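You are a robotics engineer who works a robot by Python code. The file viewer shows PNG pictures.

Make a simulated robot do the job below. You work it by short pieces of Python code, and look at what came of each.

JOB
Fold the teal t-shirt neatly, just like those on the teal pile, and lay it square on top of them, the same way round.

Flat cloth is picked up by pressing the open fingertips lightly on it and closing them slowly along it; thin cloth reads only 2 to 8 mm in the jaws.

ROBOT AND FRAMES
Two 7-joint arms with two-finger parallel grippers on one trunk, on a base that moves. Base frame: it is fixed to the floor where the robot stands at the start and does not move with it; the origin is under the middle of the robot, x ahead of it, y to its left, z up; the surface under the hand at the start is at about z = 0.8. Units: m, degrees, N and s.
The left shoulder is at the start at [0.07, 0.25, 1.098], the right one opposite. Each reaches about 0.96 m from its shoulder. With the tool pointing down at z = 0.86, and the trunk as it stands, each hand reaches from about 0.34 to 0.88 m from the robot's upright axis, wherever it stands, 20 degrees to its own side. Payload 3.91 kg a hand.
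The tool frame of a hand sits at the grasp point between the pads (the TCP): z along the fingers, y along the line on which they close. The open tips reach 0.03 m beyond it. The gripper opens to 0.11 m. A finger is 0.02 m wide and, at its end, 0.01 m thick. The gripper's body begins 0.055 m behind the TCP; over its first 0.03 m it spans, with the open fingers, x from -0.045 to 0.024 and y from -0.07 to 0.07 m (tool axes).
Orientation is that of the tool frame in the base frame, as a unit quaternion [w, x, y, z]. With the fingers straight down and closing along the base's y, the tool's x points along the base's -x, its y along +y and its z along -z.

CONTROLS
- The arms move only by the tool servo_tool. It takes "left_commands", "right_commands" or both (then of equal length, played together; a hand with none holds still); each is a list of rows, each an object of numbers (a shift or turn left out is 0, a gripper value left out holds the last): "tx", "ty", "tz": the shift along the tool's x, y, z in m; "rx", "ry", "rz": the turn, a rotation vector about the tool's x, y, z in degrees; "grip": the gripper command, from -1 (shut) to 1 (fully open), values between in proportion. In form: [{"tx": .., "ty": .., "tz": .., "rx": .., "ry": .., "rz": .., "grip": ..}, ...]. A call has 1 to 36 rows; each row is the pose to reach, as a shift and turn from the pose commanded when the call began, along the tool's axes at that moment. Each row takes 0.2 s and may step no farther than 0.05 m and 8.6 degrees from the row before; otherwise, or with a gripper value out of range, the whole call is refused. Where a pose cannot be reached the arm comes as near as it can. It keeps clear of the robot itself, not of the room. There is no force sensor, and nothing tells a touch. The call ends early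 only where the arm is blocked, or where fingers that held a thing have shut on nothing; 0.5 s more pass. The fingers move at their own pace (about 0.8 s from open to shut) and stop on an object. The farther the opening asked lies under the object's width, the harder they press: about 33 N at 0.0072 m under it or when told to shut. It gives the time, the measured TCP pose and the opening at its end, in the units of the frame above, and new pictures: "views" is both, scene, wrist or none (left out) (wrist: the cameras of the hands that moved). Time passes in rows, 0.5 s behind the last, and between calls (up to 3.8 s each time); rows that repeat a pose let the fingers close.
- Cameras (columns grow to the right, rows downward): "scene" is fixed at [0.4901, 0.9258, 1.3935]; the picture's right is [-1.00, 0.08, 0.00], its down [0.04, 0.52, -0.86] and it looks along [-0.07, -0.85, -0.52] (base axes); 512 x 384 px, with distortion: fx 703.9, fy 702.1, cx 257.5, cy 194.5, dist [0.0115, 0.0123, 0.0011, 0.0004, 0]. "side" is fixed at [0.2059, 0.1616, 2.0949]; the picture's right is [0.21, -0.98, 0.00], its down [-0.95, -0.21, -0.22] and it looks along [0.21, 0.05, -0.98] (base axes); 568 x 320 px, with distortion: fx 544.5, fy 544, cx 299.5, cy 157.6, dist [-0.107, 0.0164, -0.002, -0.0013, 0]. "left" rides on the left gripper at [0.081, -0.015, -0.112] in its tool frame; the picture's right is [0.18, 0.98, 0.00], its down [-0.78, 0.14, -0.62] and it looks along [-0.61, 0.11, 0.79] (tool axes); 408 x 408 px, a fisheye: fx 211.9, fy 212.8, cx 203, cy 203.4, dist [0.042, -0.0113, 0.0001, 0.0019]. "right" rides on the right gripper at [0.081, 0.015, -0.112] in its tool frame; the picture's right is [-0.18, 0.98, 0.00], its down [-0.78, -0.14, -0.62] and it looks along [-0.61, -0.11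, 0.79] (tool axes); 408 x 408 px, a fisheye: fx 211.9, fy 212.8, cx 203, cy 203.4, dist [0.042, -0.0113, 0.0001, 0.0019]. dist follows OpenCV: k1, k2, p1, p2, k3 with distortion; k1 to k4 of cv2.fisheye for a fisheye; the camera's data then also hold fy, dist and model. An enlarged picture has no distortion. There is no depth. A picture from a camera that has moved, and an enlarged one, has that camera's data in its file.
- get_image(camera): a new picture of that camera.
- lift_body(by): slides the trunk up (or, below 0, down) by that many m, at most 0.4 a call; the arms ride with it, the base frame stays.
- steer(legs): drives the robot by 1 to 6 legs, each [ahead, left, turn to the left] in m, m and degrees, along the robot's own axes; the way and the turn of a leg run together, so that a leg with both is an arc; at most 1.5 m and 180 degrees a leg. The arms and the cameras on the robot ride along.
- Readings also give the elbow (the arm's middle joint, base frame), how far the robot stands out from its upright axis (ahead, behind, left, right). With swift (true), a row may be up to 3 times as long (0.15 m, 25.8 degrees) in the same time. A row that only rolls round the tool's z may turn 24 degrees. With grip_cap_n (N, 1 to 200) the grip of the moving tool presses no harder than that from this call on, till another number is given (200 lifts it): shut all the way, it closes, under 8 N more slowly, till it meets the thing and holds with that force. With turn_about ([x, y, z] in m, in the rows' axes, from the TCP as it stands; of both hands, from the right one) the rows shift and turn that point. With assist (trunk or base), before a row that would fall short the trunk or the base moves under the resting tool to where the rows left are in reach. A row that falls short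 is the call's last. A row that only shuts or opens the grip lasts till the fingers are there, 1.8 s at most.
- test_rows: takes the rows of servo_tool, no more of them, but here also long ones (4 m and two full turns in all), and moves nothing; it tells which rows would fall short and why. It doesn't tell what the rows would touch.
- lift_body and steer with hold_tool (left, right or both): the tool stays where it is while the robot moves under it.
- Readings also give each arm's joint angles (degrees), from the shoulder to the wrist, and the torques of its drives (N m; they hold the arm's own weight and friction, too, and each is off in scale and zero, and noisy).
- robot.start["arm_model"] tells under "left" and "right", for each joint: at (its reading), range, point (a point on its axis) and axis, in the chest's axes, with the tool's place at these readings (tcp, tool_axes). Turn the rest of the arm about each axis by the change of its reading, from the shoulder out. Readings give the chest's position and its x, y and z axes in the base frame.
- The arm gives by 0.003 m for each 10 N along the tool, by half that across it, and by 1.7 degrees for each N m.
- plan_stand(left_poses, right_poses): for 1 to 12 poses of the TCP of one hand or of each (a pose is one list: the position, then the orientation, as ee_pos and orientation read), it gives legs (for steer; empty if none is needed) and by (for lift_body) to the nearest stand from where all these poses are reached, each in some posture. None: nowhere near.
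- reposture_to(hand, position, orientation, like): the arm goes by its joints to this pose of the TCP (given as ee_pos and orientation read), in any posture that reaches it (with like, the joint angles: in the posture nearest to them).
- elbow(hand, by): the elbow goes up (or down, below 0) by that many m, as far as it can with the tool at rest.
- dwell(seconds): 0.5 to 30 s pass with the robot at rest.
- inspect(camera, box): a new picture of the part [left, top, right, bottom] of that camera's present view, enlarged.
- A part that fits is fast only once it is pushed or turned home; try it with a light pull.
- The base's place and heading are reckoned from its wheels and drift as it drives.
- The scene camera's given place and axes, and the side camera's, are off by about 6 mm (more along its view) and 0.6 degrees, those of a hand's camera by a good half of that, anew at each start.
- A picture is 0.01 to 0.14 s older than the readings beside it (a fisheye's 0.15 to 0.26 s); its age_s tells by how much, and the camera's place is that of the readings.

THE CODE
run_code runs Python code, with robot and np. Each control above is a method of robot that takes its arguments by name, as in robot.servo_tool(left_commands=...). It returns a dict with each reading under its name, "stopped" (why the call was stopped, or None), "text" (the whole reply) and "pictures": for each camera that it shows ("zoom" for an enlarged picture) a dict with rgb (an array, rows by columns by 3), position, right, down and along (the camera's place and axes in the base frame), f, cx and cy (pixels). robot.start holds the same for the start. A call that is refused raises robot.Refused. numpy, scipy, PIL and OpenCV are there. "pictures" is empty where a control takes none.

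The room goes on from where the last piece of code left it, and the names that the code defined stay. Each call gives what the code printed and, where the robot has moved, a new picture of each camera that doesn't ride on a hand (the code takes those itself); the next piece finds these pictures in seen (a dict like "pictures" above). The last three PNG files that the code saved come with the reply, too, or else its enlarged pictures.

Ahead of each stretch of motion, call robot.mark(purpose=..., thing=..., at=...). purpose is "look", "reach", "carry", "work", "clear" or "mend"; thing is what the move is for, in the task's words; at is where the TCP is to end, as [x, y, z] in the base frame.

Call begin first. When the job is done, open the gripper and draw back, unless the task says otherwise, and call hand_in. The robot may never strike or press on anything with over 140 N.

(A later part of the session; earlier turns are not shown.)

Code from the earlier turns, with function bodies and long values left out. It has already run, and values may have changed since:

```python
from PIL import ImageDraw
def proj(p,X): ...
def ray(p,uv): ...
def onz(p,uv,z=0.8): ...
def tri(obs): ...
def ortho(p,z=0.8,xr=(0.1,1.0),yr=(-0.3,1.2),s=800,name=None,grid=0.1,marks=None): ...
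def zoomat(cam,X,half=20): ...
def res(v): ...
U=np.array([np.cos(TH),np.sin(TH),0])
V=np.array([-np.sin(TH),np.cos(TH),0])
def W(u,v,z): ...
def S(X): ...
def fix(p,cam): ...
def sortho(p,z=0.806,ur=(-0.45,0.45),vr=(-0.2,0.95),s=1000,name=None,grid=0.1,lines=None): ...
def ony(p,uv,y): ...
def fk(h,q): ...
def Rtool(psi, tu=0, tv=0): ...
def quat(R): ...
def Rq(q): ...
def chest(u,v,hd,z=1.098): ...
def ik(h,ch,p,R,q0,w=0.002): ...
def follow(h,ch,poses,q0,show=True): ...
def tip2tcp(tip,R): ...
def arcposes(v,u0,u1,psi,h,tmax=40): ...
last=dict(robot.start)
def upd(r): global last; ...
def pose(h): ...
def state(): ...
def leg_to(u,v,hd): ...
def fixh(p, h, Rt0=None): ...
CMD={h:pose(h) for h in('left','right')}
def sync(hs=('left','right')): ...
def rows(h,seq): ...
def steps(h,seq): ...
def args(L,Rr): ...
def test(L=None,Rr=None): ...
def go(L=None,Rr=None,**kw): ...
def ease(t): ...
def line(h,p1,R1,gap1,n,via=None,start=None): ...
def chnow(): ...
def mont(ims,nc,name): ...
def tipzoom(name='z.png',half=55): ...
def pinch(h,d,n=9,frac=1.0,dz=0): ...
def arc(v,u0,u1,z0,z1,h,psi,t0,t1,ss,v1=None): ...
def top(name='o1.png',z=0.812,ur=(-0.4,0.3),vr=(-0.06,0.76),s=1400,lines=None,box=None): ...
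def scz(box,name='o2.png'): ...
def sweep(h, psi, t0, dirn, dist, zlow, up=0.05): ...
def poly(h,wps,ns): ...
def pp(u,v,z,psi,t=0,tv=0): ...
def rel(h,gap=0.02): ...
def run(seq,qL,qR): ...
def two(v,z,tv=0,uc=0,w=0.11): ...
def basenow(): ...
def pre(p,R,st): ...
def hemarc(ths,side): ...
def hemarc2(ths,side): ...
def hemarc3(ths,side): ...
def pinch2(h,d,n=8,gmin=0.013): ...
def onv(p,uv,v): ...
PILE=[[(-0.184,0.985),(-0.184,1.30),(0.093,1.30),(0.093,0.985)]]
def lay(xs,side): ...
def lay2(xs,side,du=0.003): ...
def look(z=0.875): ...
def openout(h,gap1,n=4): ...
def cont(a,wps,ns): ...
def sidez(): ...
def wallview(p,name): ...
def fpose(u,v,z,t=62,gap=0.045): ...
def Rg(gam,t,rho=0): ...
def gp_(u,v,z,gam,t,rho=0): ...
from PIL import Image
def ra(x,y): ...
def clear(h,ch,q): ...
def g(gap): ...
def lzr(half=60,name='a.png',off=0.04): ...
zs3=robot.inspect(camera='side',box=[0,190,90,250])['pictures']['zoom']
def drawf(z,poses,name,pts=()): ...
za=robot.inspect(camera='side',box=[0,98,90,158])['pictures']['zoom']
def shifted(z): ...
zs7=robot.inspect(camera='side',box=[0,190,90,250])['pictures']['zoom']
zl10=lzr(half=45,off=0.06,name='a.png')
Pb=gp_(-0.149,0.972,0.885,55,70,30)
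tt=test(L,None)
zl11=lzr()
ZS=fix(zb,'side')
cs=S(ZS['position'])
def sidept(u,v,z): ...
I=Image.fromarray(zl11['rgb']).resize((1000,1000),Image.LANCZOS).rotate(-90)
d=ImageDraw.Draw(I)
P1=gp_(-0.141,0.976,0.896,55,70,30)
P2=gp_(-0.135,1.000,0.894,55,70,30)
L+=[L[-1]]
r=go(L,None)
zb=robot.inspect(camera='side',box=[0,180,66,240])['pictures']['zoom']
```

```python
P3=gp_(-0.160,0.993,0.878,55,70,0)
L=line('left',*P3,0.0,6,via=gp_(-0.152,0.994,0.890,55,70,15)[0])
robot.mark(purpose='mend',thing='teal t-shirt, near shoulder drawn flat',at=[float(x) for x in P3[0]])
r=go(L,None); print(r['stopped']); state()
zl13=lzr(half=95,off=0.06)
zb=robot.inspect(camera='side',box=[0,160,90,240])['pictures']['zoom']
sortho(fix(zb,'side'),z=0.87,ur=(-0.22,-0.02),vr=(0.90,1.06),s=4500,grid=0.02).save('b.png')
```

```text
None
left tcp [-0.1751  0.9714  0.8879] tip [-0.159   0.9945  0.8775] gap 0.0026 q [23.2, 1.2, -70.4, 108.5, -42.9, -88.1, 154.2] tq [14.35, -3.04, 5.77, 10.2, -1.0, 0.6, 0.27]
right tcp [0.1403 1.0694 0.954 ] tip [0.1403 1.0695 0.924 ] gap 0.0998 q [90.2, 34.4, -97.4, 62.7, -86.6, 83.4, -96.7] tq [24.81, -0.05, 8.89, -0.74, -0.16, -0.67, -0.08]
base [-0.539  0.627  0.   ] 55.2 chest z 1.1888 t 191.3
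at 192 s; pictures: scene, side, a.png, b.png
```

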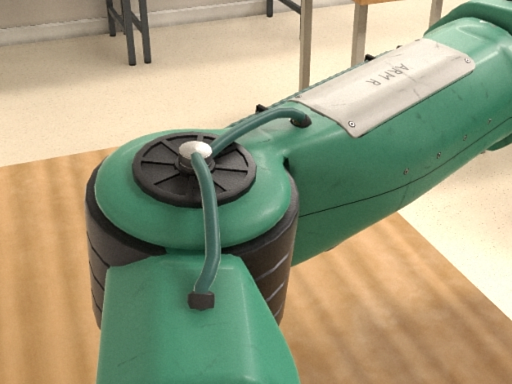

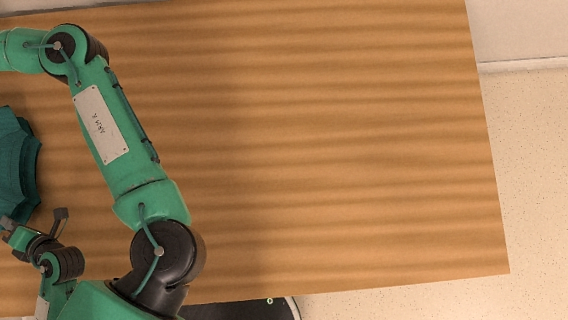

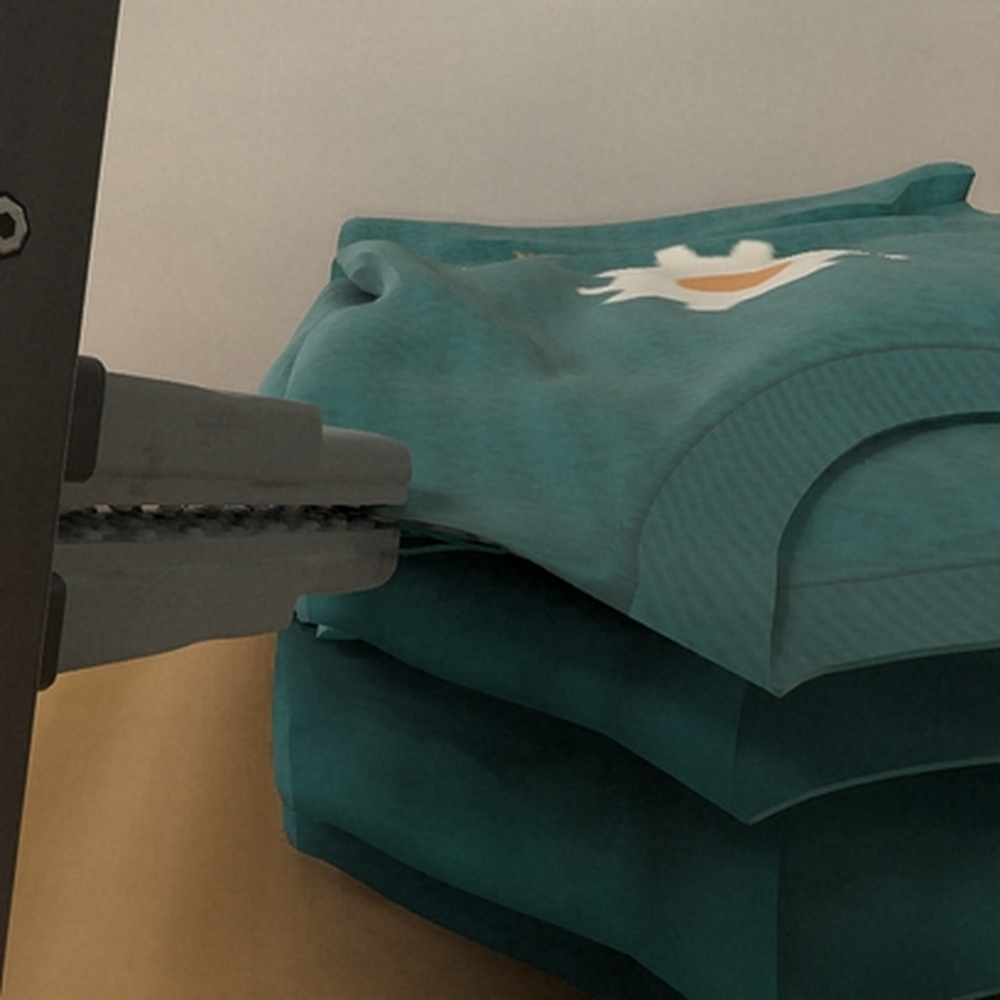

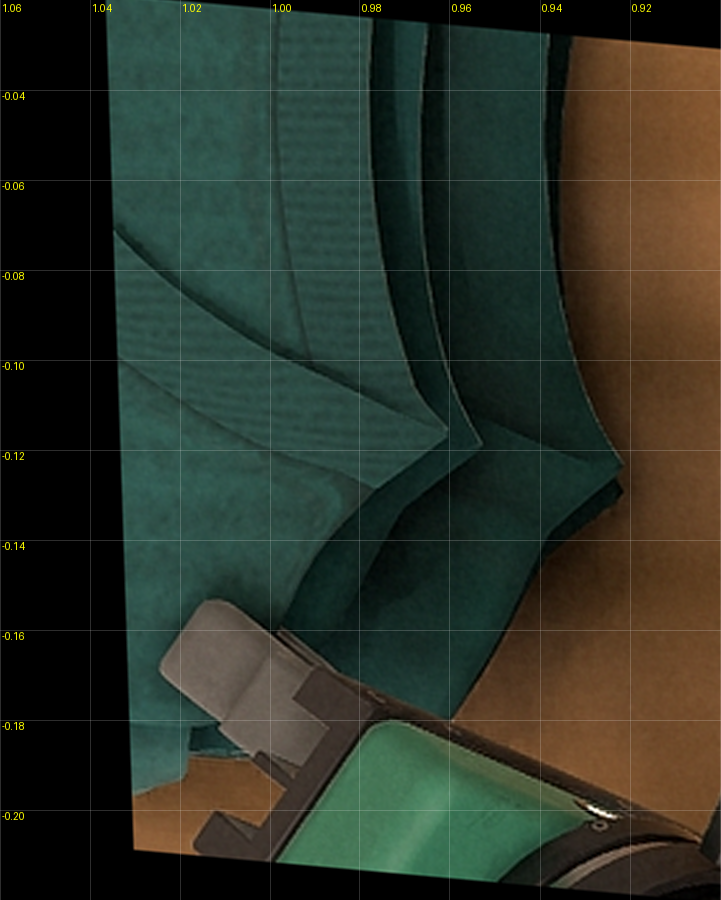

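```python
def fz_est(h,tq0):
    # vertical force at the tip from the change of the wrist torques
    ch=chnow(); q=np.array(last[h+'_joint angles']); J=[]
    p0,R0,_=fk(h,q); t0=p0+0.03*R0[:,2]
    for i in range(7):
        dq=q.copy(); dq[i]+=0.1; p1,R1,_=fk(h,dq); J.append((ch[1]@(p1+0.03*R1[:,2]-t0))/np.radians(0.1))
    J=np.array(J); d_=np.array(last[h+'_joint torques'])-tq0
    wts=np.array([.1,.1,.15,.15,1,1,1]); F=np.linalg.lstsq(J*wts[:,None],-d_*wts,rcond=None)[0]
    return np.array([F@U,F@V,F[2]]).round(1)
tq0=np.array(last['left_joint torques'])
Pa=gp_(-0.1555,1.000,0.874,55,70,-8); Pb=gp_(-0.1555,1.000,0.868,55,70,-8)
L=poly('left',[(*Pa,0.0),(*Pb,0.0)],[2,3])
tt=test(L,None)
if 'short' not in tt['text']:
    robot.mark(purpose='mend',thing='top shirt of the teal pile, back to its place',at=[float(x) for x in Pb[0]])
    r=go(L,None); print(r['stopped']); state(); print(fz_est('left',tq0))
zl14=lzr()
```

```text
steps (np.float64(0.005), np.float64(4.0)) None
every row is in reach
None
left tcp [-0.1713  0.9774  0.8793] tip [-0.155   1.0005  0.8691] gap 0.0023 q [16.0, -1.5, -63.6, 106.9, -47.9, -80.3, 157.1] tq [11.96, -3.52, 3.24, 8.43, -0.14, 0.25, 0.32]
right tcp [0.14   1.0691 0.9543] tip [0.14   1.0692 0.9243] gap 0.0998 q [90.1, 34.3, -97.4, 62.5, -86.6, 83.3, -96.7] tq [25.09, -1.04, 8.53, -1.14, -0.13, -0.71, -0.11]
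base [-0.539  0.627  0.   ] 55.2 chest z 1.1893 t 192.9
[1.7 3.9 3.1]
at 193 s; pictures: scene, side, a.png
```

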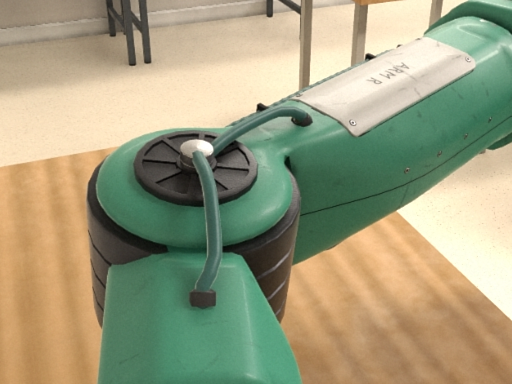

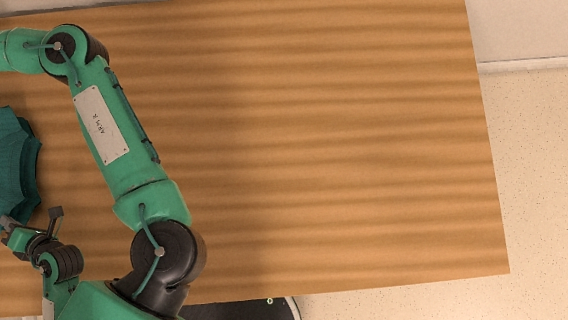

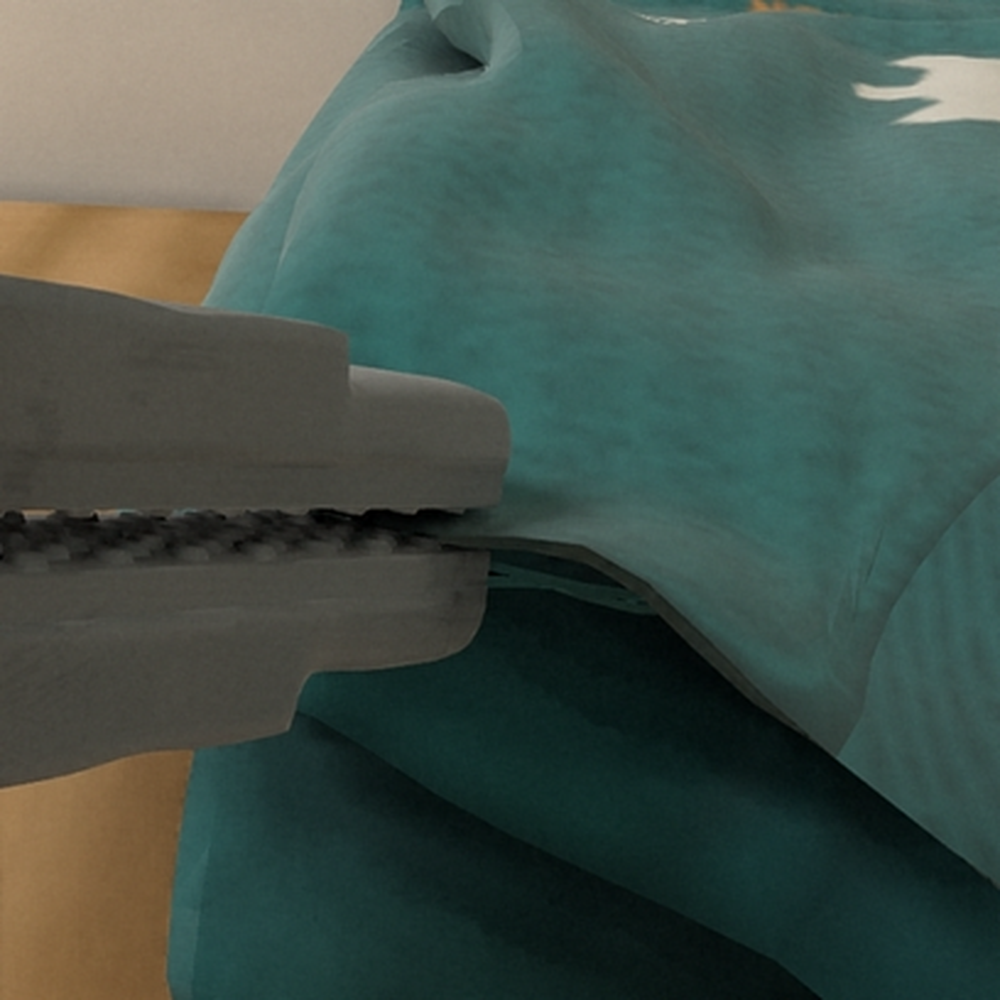

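```python
Pa=gp_(-0.1555,1.000,0.8655,55,70,-8); Pb=gp_(-0.160,0.990,0.8655,55,70,-8)
L=poly('left',[(*Pa,0.0),(*Pb,0.0)],[1,4])
robot.mark(purpose='mend',thing='top shirt of the teal pile, back to its place',at=[float(x) for x in Pb[0]])
r=go(L,None); print(r['stopped']); state(); print(fz_est('left',tq0))
zl15=lzr()
def sd(name='b.png'):
    zb=robot.inspect(camera='side',box=[0,100,100,245])['pictures']['zoom']
    z1=robot.inspect(camera='side',box=[0,165,90,240])['pictures']['zoom']; z2=robot.inspect(camera='side',box=[0,100,90,175])['pictures']['zoom']
    A=sortho(fix(z2,'side'),z=0.85,ur=(-0.04,0.14),vr=(0.90,1.06),s=3000,grid=0.02); B=sortho(fix(z1,'side'),z=0.85,ur=(-0.22,-0.04),vr=(0.90,1.06),s=3000,grid=0.02)
    mont([A,B],1,name)
sd()
```

```text
None
left tcp [-0.1739  0.971   0.8776] tip [-0.1576  0.9942  0.8677] gap 0.0023 q [15.1, -1.6, -64.4, 107.1, -49.5, -80.3, 157.6] tq [6.75, -3.37, 0.34, 7.94, 0.95, -0.41, 0.39]
right tcp [0.1403 1.0696 0.954 ] tip [0.1403 1.0697 0.924 ] gap 0.0998 q [90.2, 34.4, -97.4, 62.7, -86.6, 83.3, -96.7] tq [24.87, -0.81, 7.72, -0.21, -0.17, -0.64, -0.01]
base [-0.539  0.627  0.   ] 55.2 chest z 1.189 t 194.4
[ 7.1 11.3  6.3]
at 194 s; pictures: scene, side, a.png, b.png
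```

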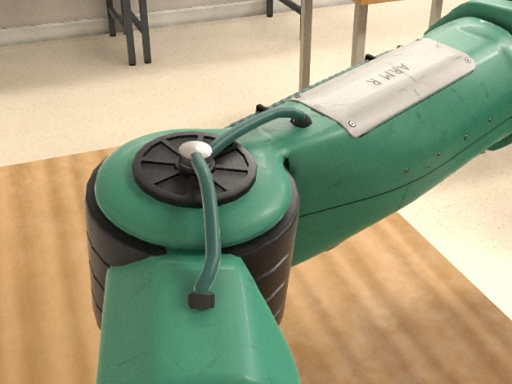

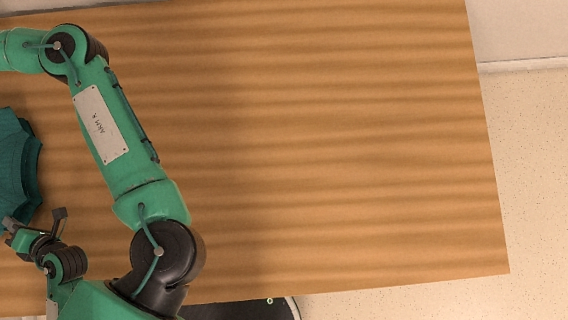

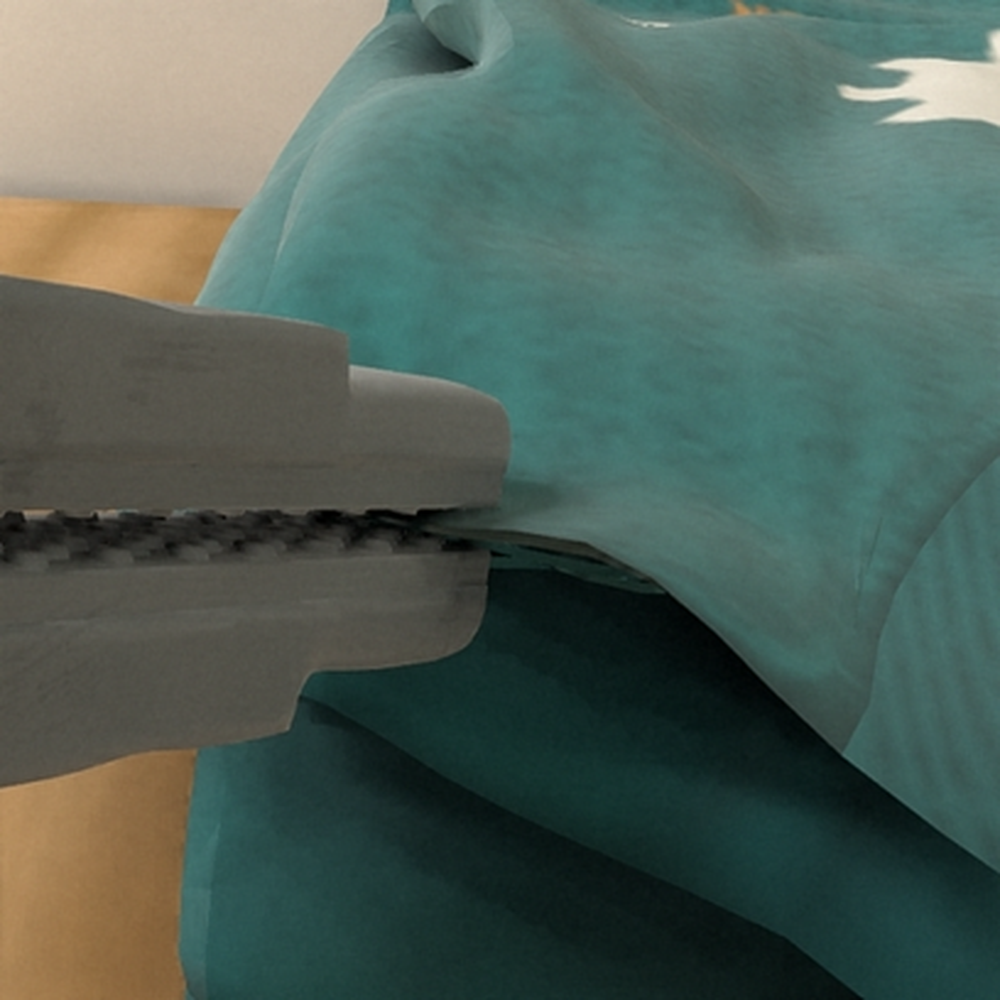

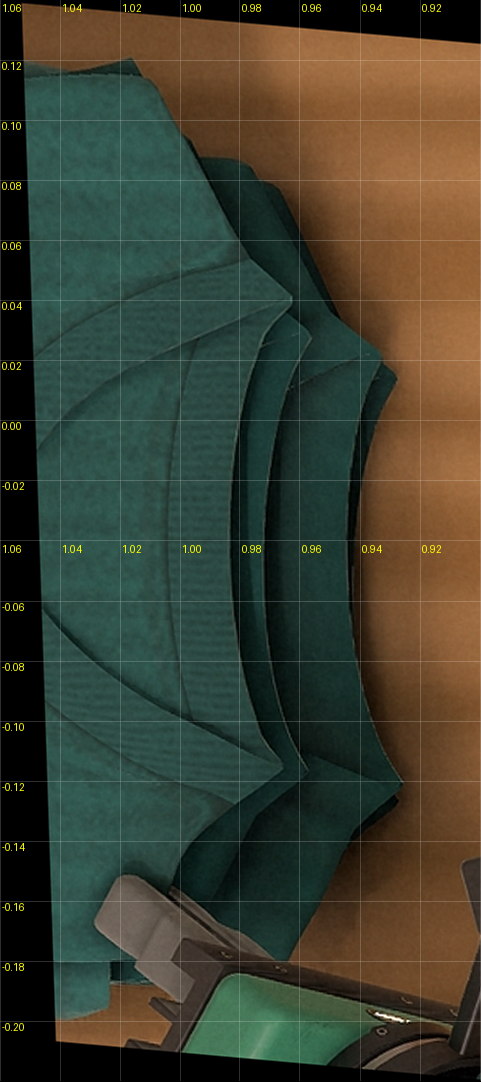

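```python
zs15=robot.inspect(camera='side',box=[0,190,90,250])['pictures']['zoom']
za2=robot.inspect(camera='side',box=[0,98,90,158])['pictures']['zoom']
def cr(z,b): return Image.fromarray(z['rgb']).crop(b).resize(((b[2]-b[0])*3,(b[3]-b[1])*3),Image.LANCZOS)
mont([cr(z_,(130,10,290,110)) for z_ in(zs3,zs7,zs15)],1,'a.png')
mont([cr(z_,(130,160,290,290)) for z_ in(za,za2)],1,'b.png')
```

```text
at 194 s; pictures: a.png, b.png
```

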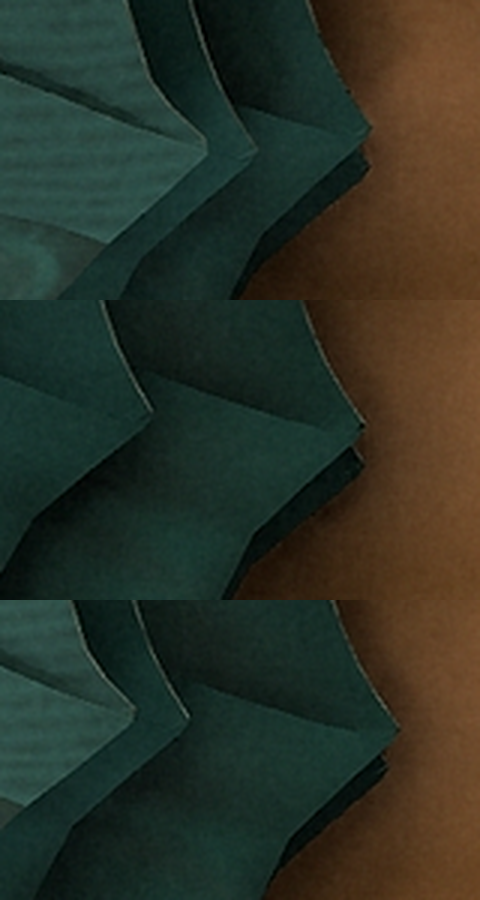

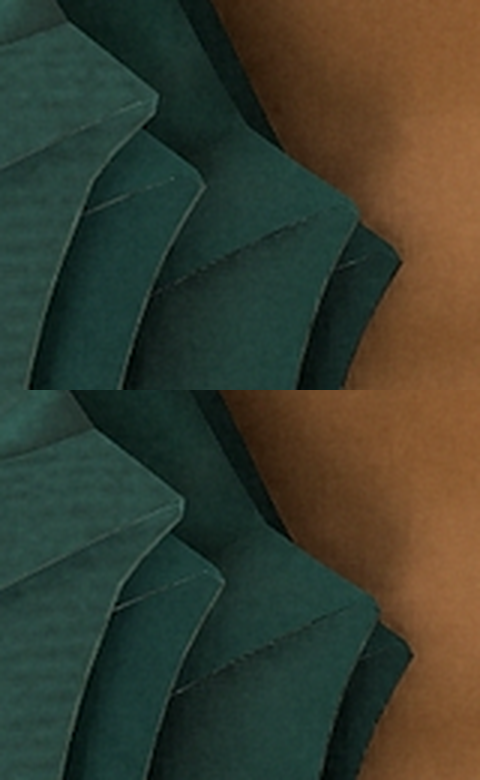

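```python
ch=chnow(); qR=np.array(last['right_joint angles']); qL=np.array(last['left_joint angles'])
def armpts(h,q):
    E=[S(ch[0]+ch[1]@x) for x in fk(h,q)[2]]; tcp=S(ch[0]+ch[1]@fk(h,q)[0])
    return np.array([a+(b-a)*t for a,b in((E[1],E[3]),(E[3],E[5]),(E[5],tcp)) for t in np.linspace(0,1,12)]),E
AL,_=armpts('left',qL)
for psi,tv in((90,45),(-90,45),(90,35),(-90,35)):
    q=qR.copy(); print(psi,tv)
    for (w,f_) in [((0.12,0.98,0.94),0.33),((0.05,0.92,0.91),0.66),((-0.03,0.92,0.85),1),((-0.03,0.955,0.828),1)]:
        p,R=pp(*w,psi*f_,0,tv*f_); q,e,er=ik('right',ch,p,R,q); AR,E=armpts('right',q)
        print('  ',w,q.round(0),round(e,4),round(er,1),'elb',E[3].round(2),'wr',E[5].round(2),'d',np.linalg.norm(AL[:,None]-AR[None],axis=2).min().round(3))
```

```text
90 45
   (0.12, 0.98, 0.94) [  90.   56.  -95.   93.  -91.   70. -118.] 0.0 0.0 elb [0.11 0.55 1.18] wr [0.12 0.92 1.15] d 0.307
   (0.05, 0.92, 0.91) [  84.   71.  -97.  116. -105.   51. -135.] 0.0 0.0 elb [0.1  0.45 1.17] wr [0.05 0.81 1.1 ] d 0.239
   (-0.03, 0.92, 0.85) [  68.   72.  -98.  126. -145.   33. -135.] 0.0 0.0 elb [0.09 0.44 1.13] wr [-0.03  0.76  1.01] d 0.16
   (-0.03, 0.955, 0.828) [  67.   65.  -98.  120. -147.   33. -133.] 0.0 0.0 elb [0.1  0.48 1.11] wr [-0.03  0.8   0.98] d 0.151
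-90 45
   (0.12, 0.98, 0.94) [ 89.  56. -94.  93. -91.  70. -58.] 0.0 0.0 elb [0.11 0.55 1.18] wr [0.12 0.92 1.15] d 0.307
   (0.05, 0.92, 0.91) [  81.   71.  -94.  116. -105.   52.  -17.] 0.0 0.0 elb [0.1  0.45 1.16] wr [0.05 0.81 1.1 ] d 0.239
   (-0.03, 0.92, 0.85) [  56.   72.  -84.  126. -142.   36.   39.] 0.0 0.0 elb [0.09 0.43 1.11] wr [-0.03  0.76  1.01] d 0.16
   (-0.03, 0.955, 0.828) [  55.   66.  -84.  120. -143.   36.   39.] 0.0 0.0 elb [0.09 0.46 1.08] wr [-0.03  0.8   0.98] d 0.151
90 35
   (0.12, 0.98, 0.94) [  90.   54.  -95.   91.  -90.   74. -118.] 0.0 0.0 elb [0.11 0.57 1.19] wr [0.12 0.94 1.16] d 0.308
   (0.05, 0.92, 0.91) [  86.   68.  -97.  114. -101.   58. -135.] 0.0 0.0 elb [0.11 0.47 1.17] wr [0.05 0.83 1.11] d 0.239
   (-0.03, 0.92, 0.85) [  76.   68. -102.  125. -130.   43. -143.] 0.0 0.0 elb [0.1  0.47 1.14] wr [-0.03  0.79  1.03] d 0.158
   (-0.03, 0.955, 0.828) [  75.   62. -102.  119. -132.   42. -141.] 0.0 0.0 elb [0.11 0.51 1.13] wr [-0.03  0.83  1.01] d 0.149
-90 35
   (0.12, 0.98, 0.94) [ 90.  54. -95.  91. -90.  74. -58.] 0.0 0.0 elb [0.11 0.57 1.19] wr [0.12 0.94 1.16] d 0.308
   (0.05, 0.92, 0.91) [  84.   68.  -95.  114. -102.   59.  -17.] 0.0 0.0 elb [0.11 0.47 1.17] wr [0.05 0.83 1.11] d 0.239
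   (-0.03, 0.92, 0.85) [  66.   68.  -90.  125. -129.   46.   33.] 0.0 0.0 elb [0.1  0.46 1.12] wr [-0.03  0.79  1.03] d 0.158
   (-0.03, 0.955, 0.828) [  65.   63.  -90.  119. -131.   46.   34.] 0.0 0.0 elb [0.1  0.49 1.1 ] wr [-0.03  0.83  1.01] d 0.149
at 194 s; pictures: none, as the robot has not moved
```

```python
Pr=pp(-0.03,0.941,0.829,90,0,45)
Rr=line('right',*Pr,0.10,14,via=pp(0.05,0.86,0.97,45,0,22)[0])
for p,R,_ in Rr[1::2]:
    print([S(p+0.03*R[:,2]+s_*0.055*R[:,1]).round(3).tolist() for s_ in(1,-1)],S(p+R@np.array([0.081,0.015,-0.112])).round(3))
tt=test(None,Rr)
```

```text
[[0.116, 1.084, 0.935], [0.132, 0.975, 0.929]] [0.034 1.023 1.069]
[[0.081, 1.035, 0.942], [0.12, 0.933, 0.929]] [0.003 0.946 1.062]
[[0.04, 0.99, 0.939], [0.105, 0.902, 0.921]] [-0.023  0.872  1.041]
[[-0.001, 0.956, 0.922], [0.086, 0.891, 0.904]] [-0.04   0.815  1.004]
[[-0.038, 0.939, 0.893], [0.064, 0.9, 0.88]] [-0.047  0.784  0.957]
[[-0.067, 0.936, 0.858], [0.042, 0.92, 0.852]] [-0.047  0.777  0.909]
[[-0.085, 0.941, 0.829], [0.025, 0.941, 0.829]] [-0.045  0.783  0.872]
steps None (np.float64(0.028), np.float64(8.8))
every row is in reach
at 194 s; pictures: scene, side
```

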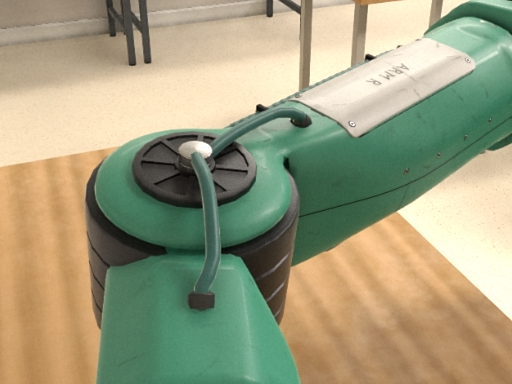

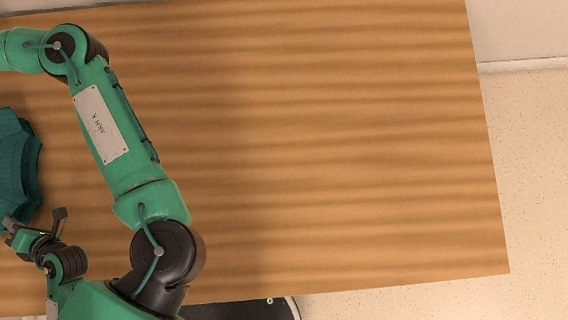

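```python
Rr=line('right',*Pr,0.10,15,via=pp(0.05,0.85,0.97,45,0,22)[0])
robot.mark(purpose='mend',thing='teal pile, stop for the lower shirts',at=[float(x) for x in Pr[0]])
r=go(None,Rr); print(r['stopped']); state(); print(fz_est('left',tq0))
tqR=np.array(last['right_joint torques'])
pr2=robot.get_image(camera='right')['pictures']['right']
zr=robot.inspect(camera='right',box=[30,30,380,260])['pictures']['zoom']
Image.fromarray(zr['rgb']).resize((1100,1100),Image.LANCZOS).save('a.png')
sd()
```

```text
None
left tcp [-0.1745  0.9675  0.8769] tip [-0.1582  0.9907  0.8668] gap 0.0023 q [15.0, -1.5, -64.3, 107.1, -49.1, -80.3, 157.6] tq [10.35, -4.01, 2.05, 9.51, 0.44, 0.18, 0.29]
right tcp [-0.0256  0.9181  0.8588] tip [-0.026   0.9396  0.8379] gap 0.0974 q [74.9, 67.9, -106.7, 121.9, -148.5, 29.4, -129.3] tq [2.07, -3.96, -1.92, 5.73, 0.81, -1.2, -0.53]
base [-0.539  0.627  0.   ] 55.2 chest z 1.1896 t 198.0
[3.7 8.3 3.8]
at 198 s; pictures: scene, side, a.png, b.png
```

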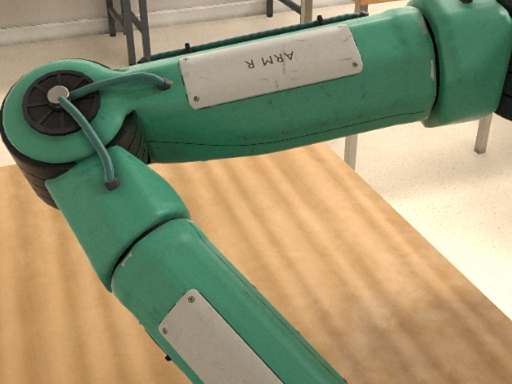

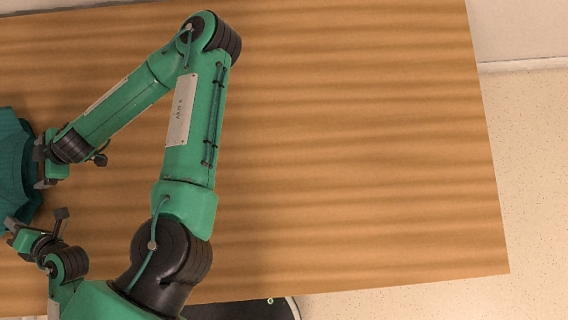

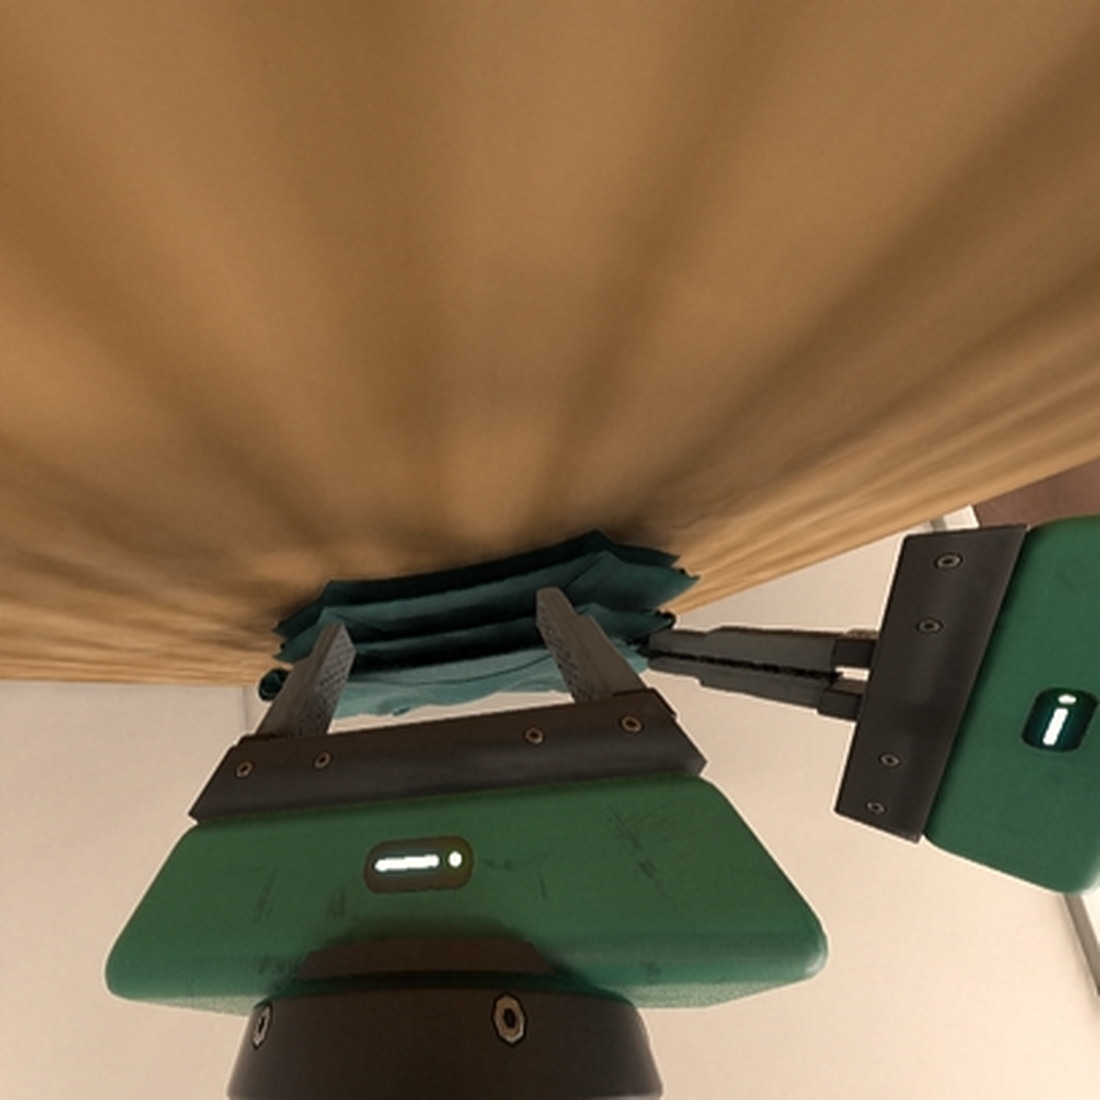

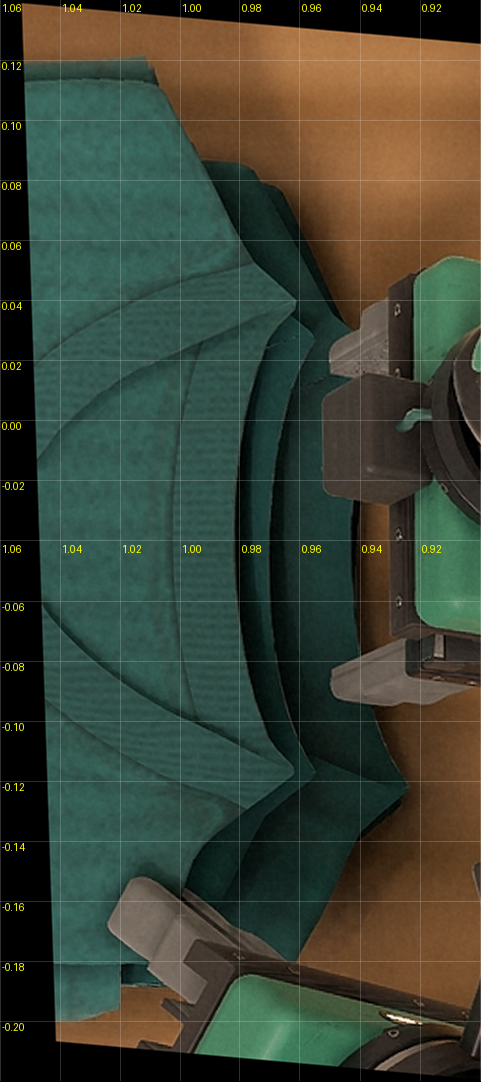

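```python
rr=robot.get_image(camera='right'); print([k for k in rr.keys()]); print(rr['text'][:1500])
print(r['text'][:2500])
print(S(np.array(last['right_elbow'])).round(3))
zr=robot.inspect(camera='right',box=[80,140,290,260])['pictures']['zoom']
Image.fromarray(zr['rgb']).resize((1200,1200),Image.LANCZOS).rotate(180-9.5,Image.BICUBIC).crop((0,350,1200,850)).save('a.png')
```

```text
['stopped', 'text', 'taken', 'pictures']
taken
clock: 198.0
left_ee_pos: [0.1815, 0.8029, 0.8769]
left_orientation: [-0.562, 0.814, -0.07, 0.128]
left_finger_gap: 0.0023
left_joint angles: [15.0, -1.5, -64.3, 107.1, -49.1, -80.3, 157.6]
left_joint torques: [10.35, -4.01, 2.05, 9.51, 0.44, 0.18, 0.29]
left_elbow: [-0.22, 0.6079, 0.8061]
right_ee_pos: [0.3383, 0.8001, 0.8588]
right_orientation: [-0.224, 0.74, -0.548, -0.318]
right_finger_gap: 0.0974
right_joint angles: [74.9, 67.9, -106.7, 121.9, -148.5, 29.4, -129.3]
right_joint torques: [2.07, -3.96, -1.92, 5.73, 0.81, -1.2, -0.53]
right_elbow: [0.5918, 0.406, 1.1411]
right joints allow a turn about the tool's z of: [360.0, -60.0]
trunk travel left (down, up): [-0.624, 0.316]
robot x, y, heading: [-0.0648, 0.369, 72.6]
stands out: [0.58, 0.29, 0.31, 0.7]
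chest position: [-0.0596, 0.3689, 1.1896]
chest axes: [[0.2981, 0.9545, -0.0007], [-0.9545, 0.2981, 0.0027], [0.0028, -0.0002, 1.0]]
[0.099 0.466 1.141]
at 198 s; pictures: a.png
```

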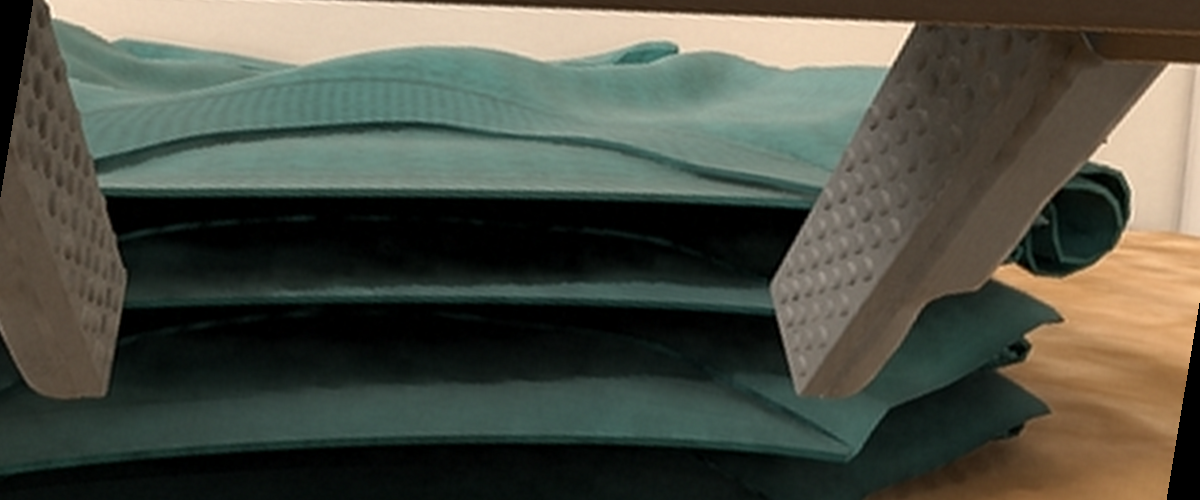

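```python
pR,RR=pose('right')
Pr2=(pR+np.array([0,0,-0.0035]),CMD['right'][1])
Pb=gp_(-0.166,0.978,0.865,55,70,-8)
L=poly('left',[(*CMD['left'],0.0),(*Pb,0.0)],[1,5]); L+=[L[-1]]
Rr=poly('right',[(*Pr2,0.10)],[1]); Rr+=[Rr[-1]]*6
robot.mark(purpose='mend',thing='top shirt of the teal pile, back to its place',at=[float(x) for x in Pb[0]])
r=go(L,Rr); print(r['stopped']); state(); print(fz_est('left',tq0))
zl16=lzr(half=95,off=0.06)
sd()
```

```text
None
left tcp [-0.1814  0.9559  0.8748] tip [-0.1653  0.979   0.8645] gap 0.0026 q [13.6, -1.7, -65.2, 108.0, -50.3, -81.1, 157.5] tq [11.88, -5.73, 3.7, 11.34, -0.76, 0.39, 0.05]
right tcp [-0.0258  0.9186  0.8598] tip [-0.0263  0.94    0.8388] gap 0.0992 q [75.5, 68.1, -107.0, 122.1, -147.5, 29.4, -130.2] tq [7.1, 1.48, 3.74, 1.18, -0.25, -0.09, -0.37]
base [-0.539  0.627  0.   ] 55.2 chest z 1.1892 t 199.9
[ 4.8  6.5 -1.4]
at 200 s; pictures: scene, side, a.png, b.png
```

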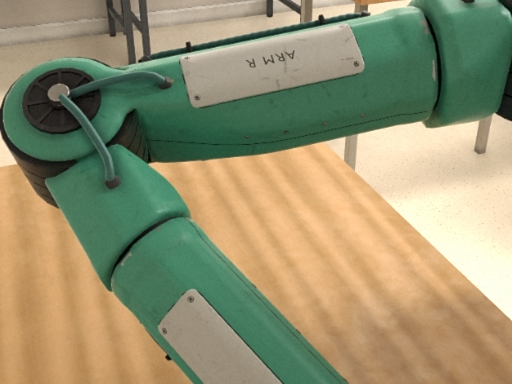

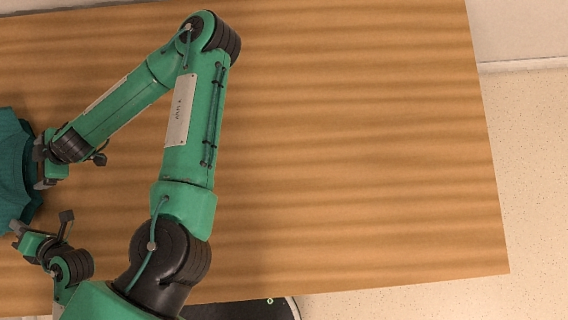

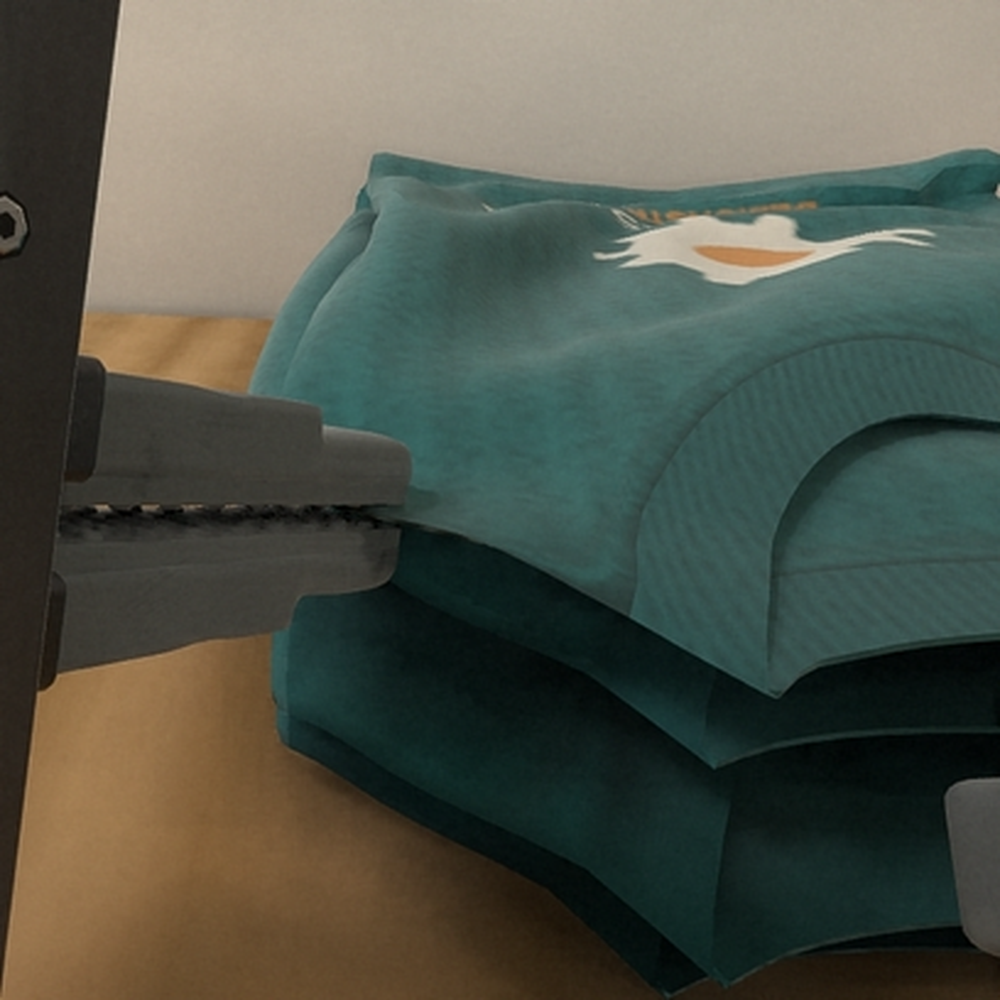

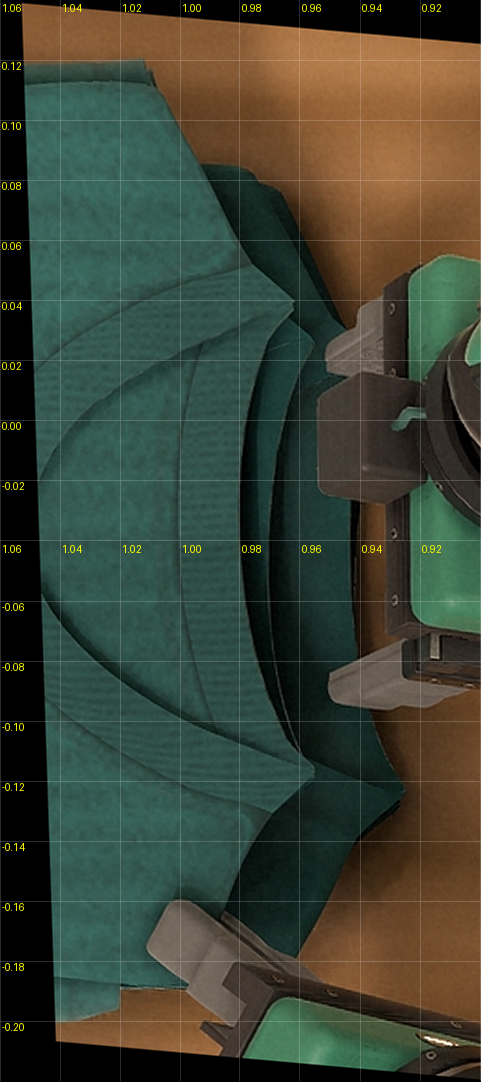

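```python
Pa=gp_(-0.163,0.979,0.875,55,70,-4); Pb=gp_(-0.160,0.984,0.878,55,70,0); Pc=gp_(-0.160,0.984,0.880,55,70,0); Pd=gp_(-0.166,0.958,0.881,55,70,0); Pe=gp_(-0.20,0.93,0.93,50,55,0)
L=poly('left',[(*Pa,0.0),(*Pb,0.0),(*Pc,0.013),(*Pd,0.013),(*Pe,0.03)],[1,1,2,3,5])
Ra=pp(-0.02,0.925,0.865,90,0,45); Rb=pp(0.03,0.925,0.905,90,0,50)
Rr=poly('right',[(*Ra,0.10),(*Rb,0.10)],[4,8])
tt=test(L,Rr)
if 'short' not in tt['text']:
    robot.mark(purpose='clear',thing='teal t-shirt',at=[float(x) for x in Pe[0]])
    r=go(L,Rr); print(r['stopped']); state()
zl17=lzr(half=95,off=0.09)
zr=robot.inspect(camera='right',box=[70,110,300,260])['pictures']['zoom']
Image.fromarray(zr['rgb']).resize((1200,1200),Image.LANCZOS).rotate(180-9.5,Image.BICUBIC).crop((0,250,1200,950)).save('c.png')
sd()
```

```text
steps (np.float64(0.014), np.float64(4.0)) (np.float64(0.009), np.float64(0.6))
every row is in reach
None
left tcp [-0.2151  0.9119  0.9467] tip [-0.1993  0.9308  0.9295] gap 0.0302 q [14.3, -7.8, -63.8, 122.2, -37.2, -100.3, 132.2] tq [11.02, -6.7, 3.55, 10.54, -0.5, 0.47, 0.07]
right tcp [0.0301 0.9036 0.9235] tip [0.03   0.9267 0.9043] gap 0.0998 q [87.4, 76.4, -111.3, 121.8, -130.0, 23.0, -146.9] tq [11.32, 2.07, 8.51, 1.66, -0.13, -1.32, -0.15]
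base [-0.539  0.627  0.   ] 55.2 chest z 1.1893 t 203.0
at 203 s; pictures: scene, side, a.png, c.png, b.png
```

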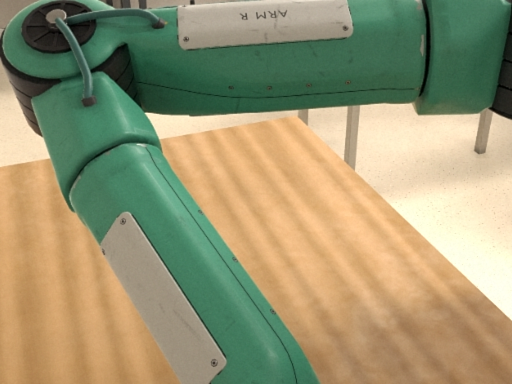

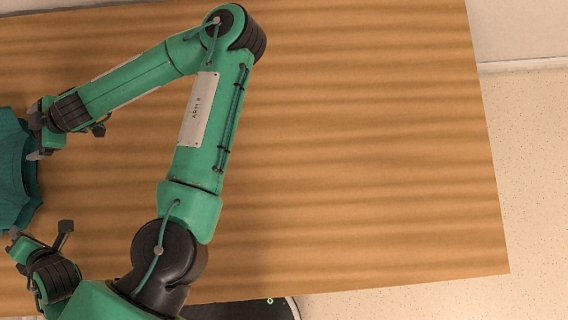

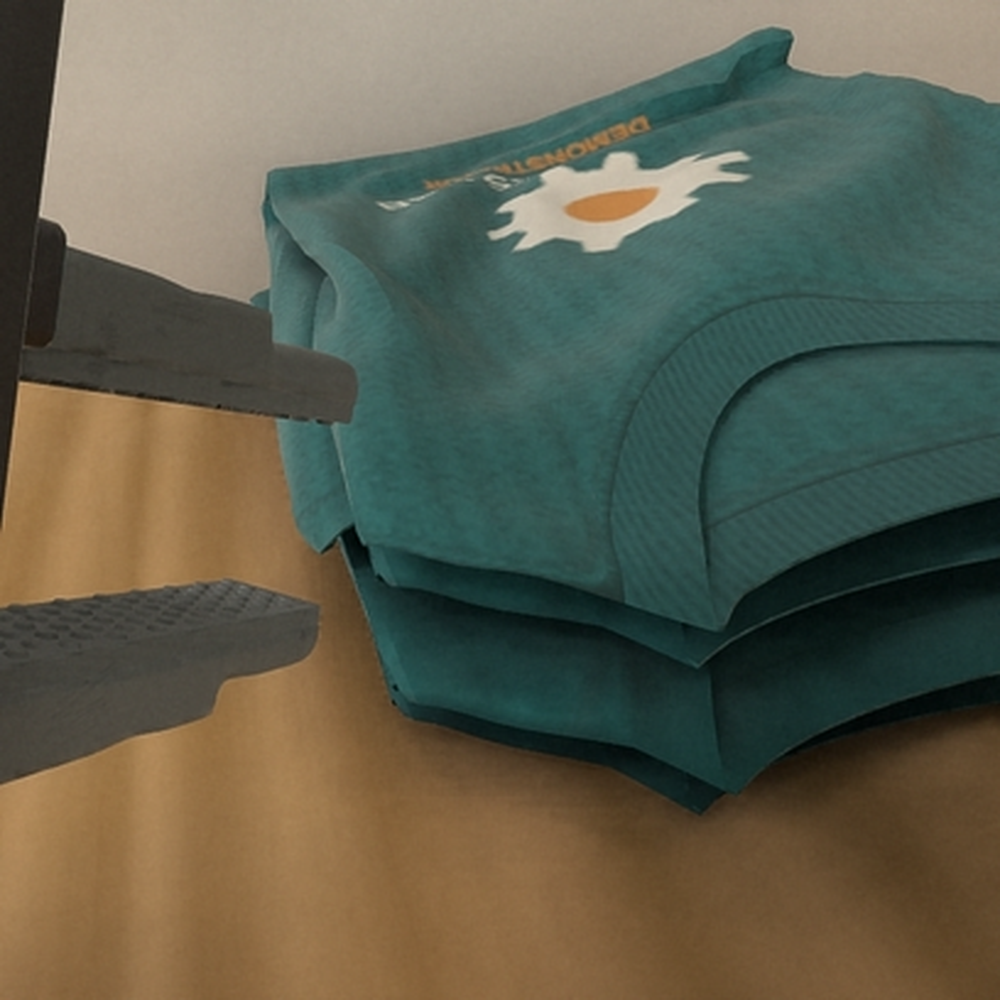

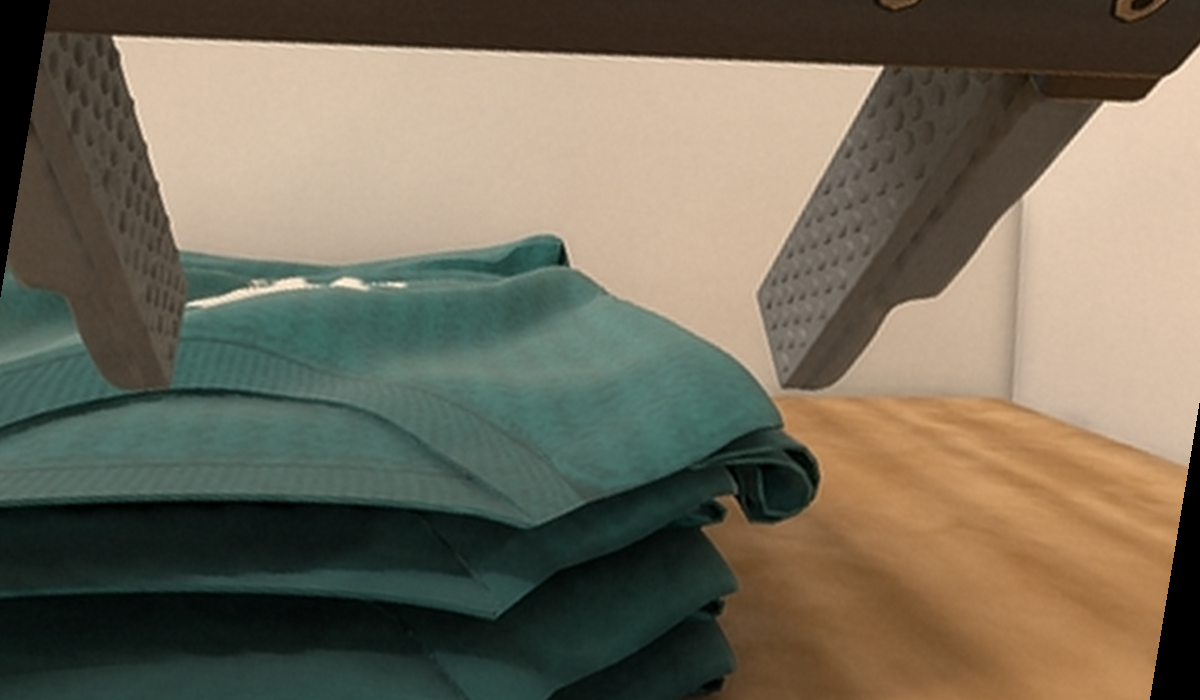

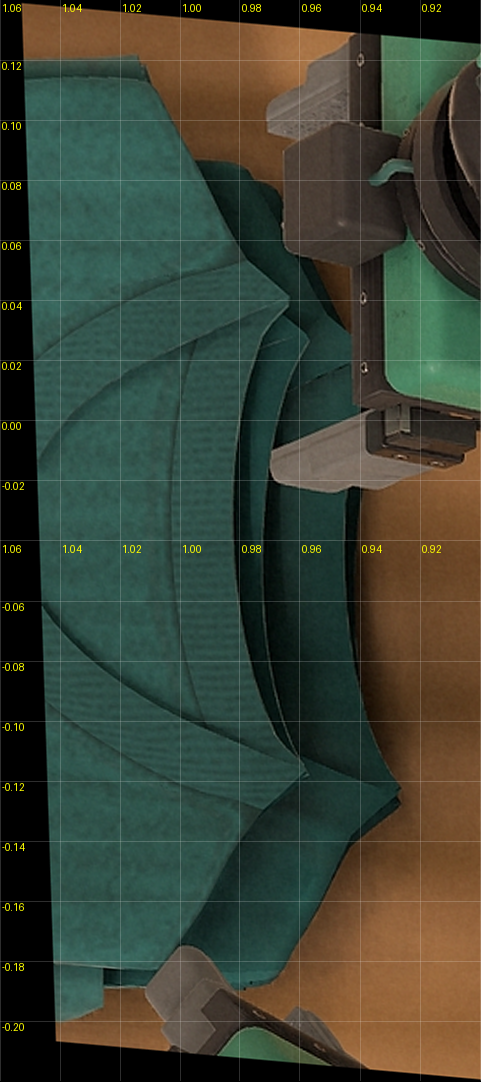

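```python
zq=robot.inspect(camera='left',box=[110,110,230,230])['pictures']['zoom']
Image.fromarray(zq['rgb']).resize((1000,1000),Image.LANCZOS).rotate(-90).save('a.png')
ims=[sortho(fixh(zq,'left'),z=z_,ur=(-0.24,-0.10),vr=(0.94,1.36),s=2500,grid=0.02,lines=PILE) for z_ in(0.845,0.86,0.875)]
mont(ims,1,'b.png'); print(S(zq['position']).round(3))
```

```text
[-0.207  0.795  1.023]
at 203 s; pictures: a.png, b.png
```

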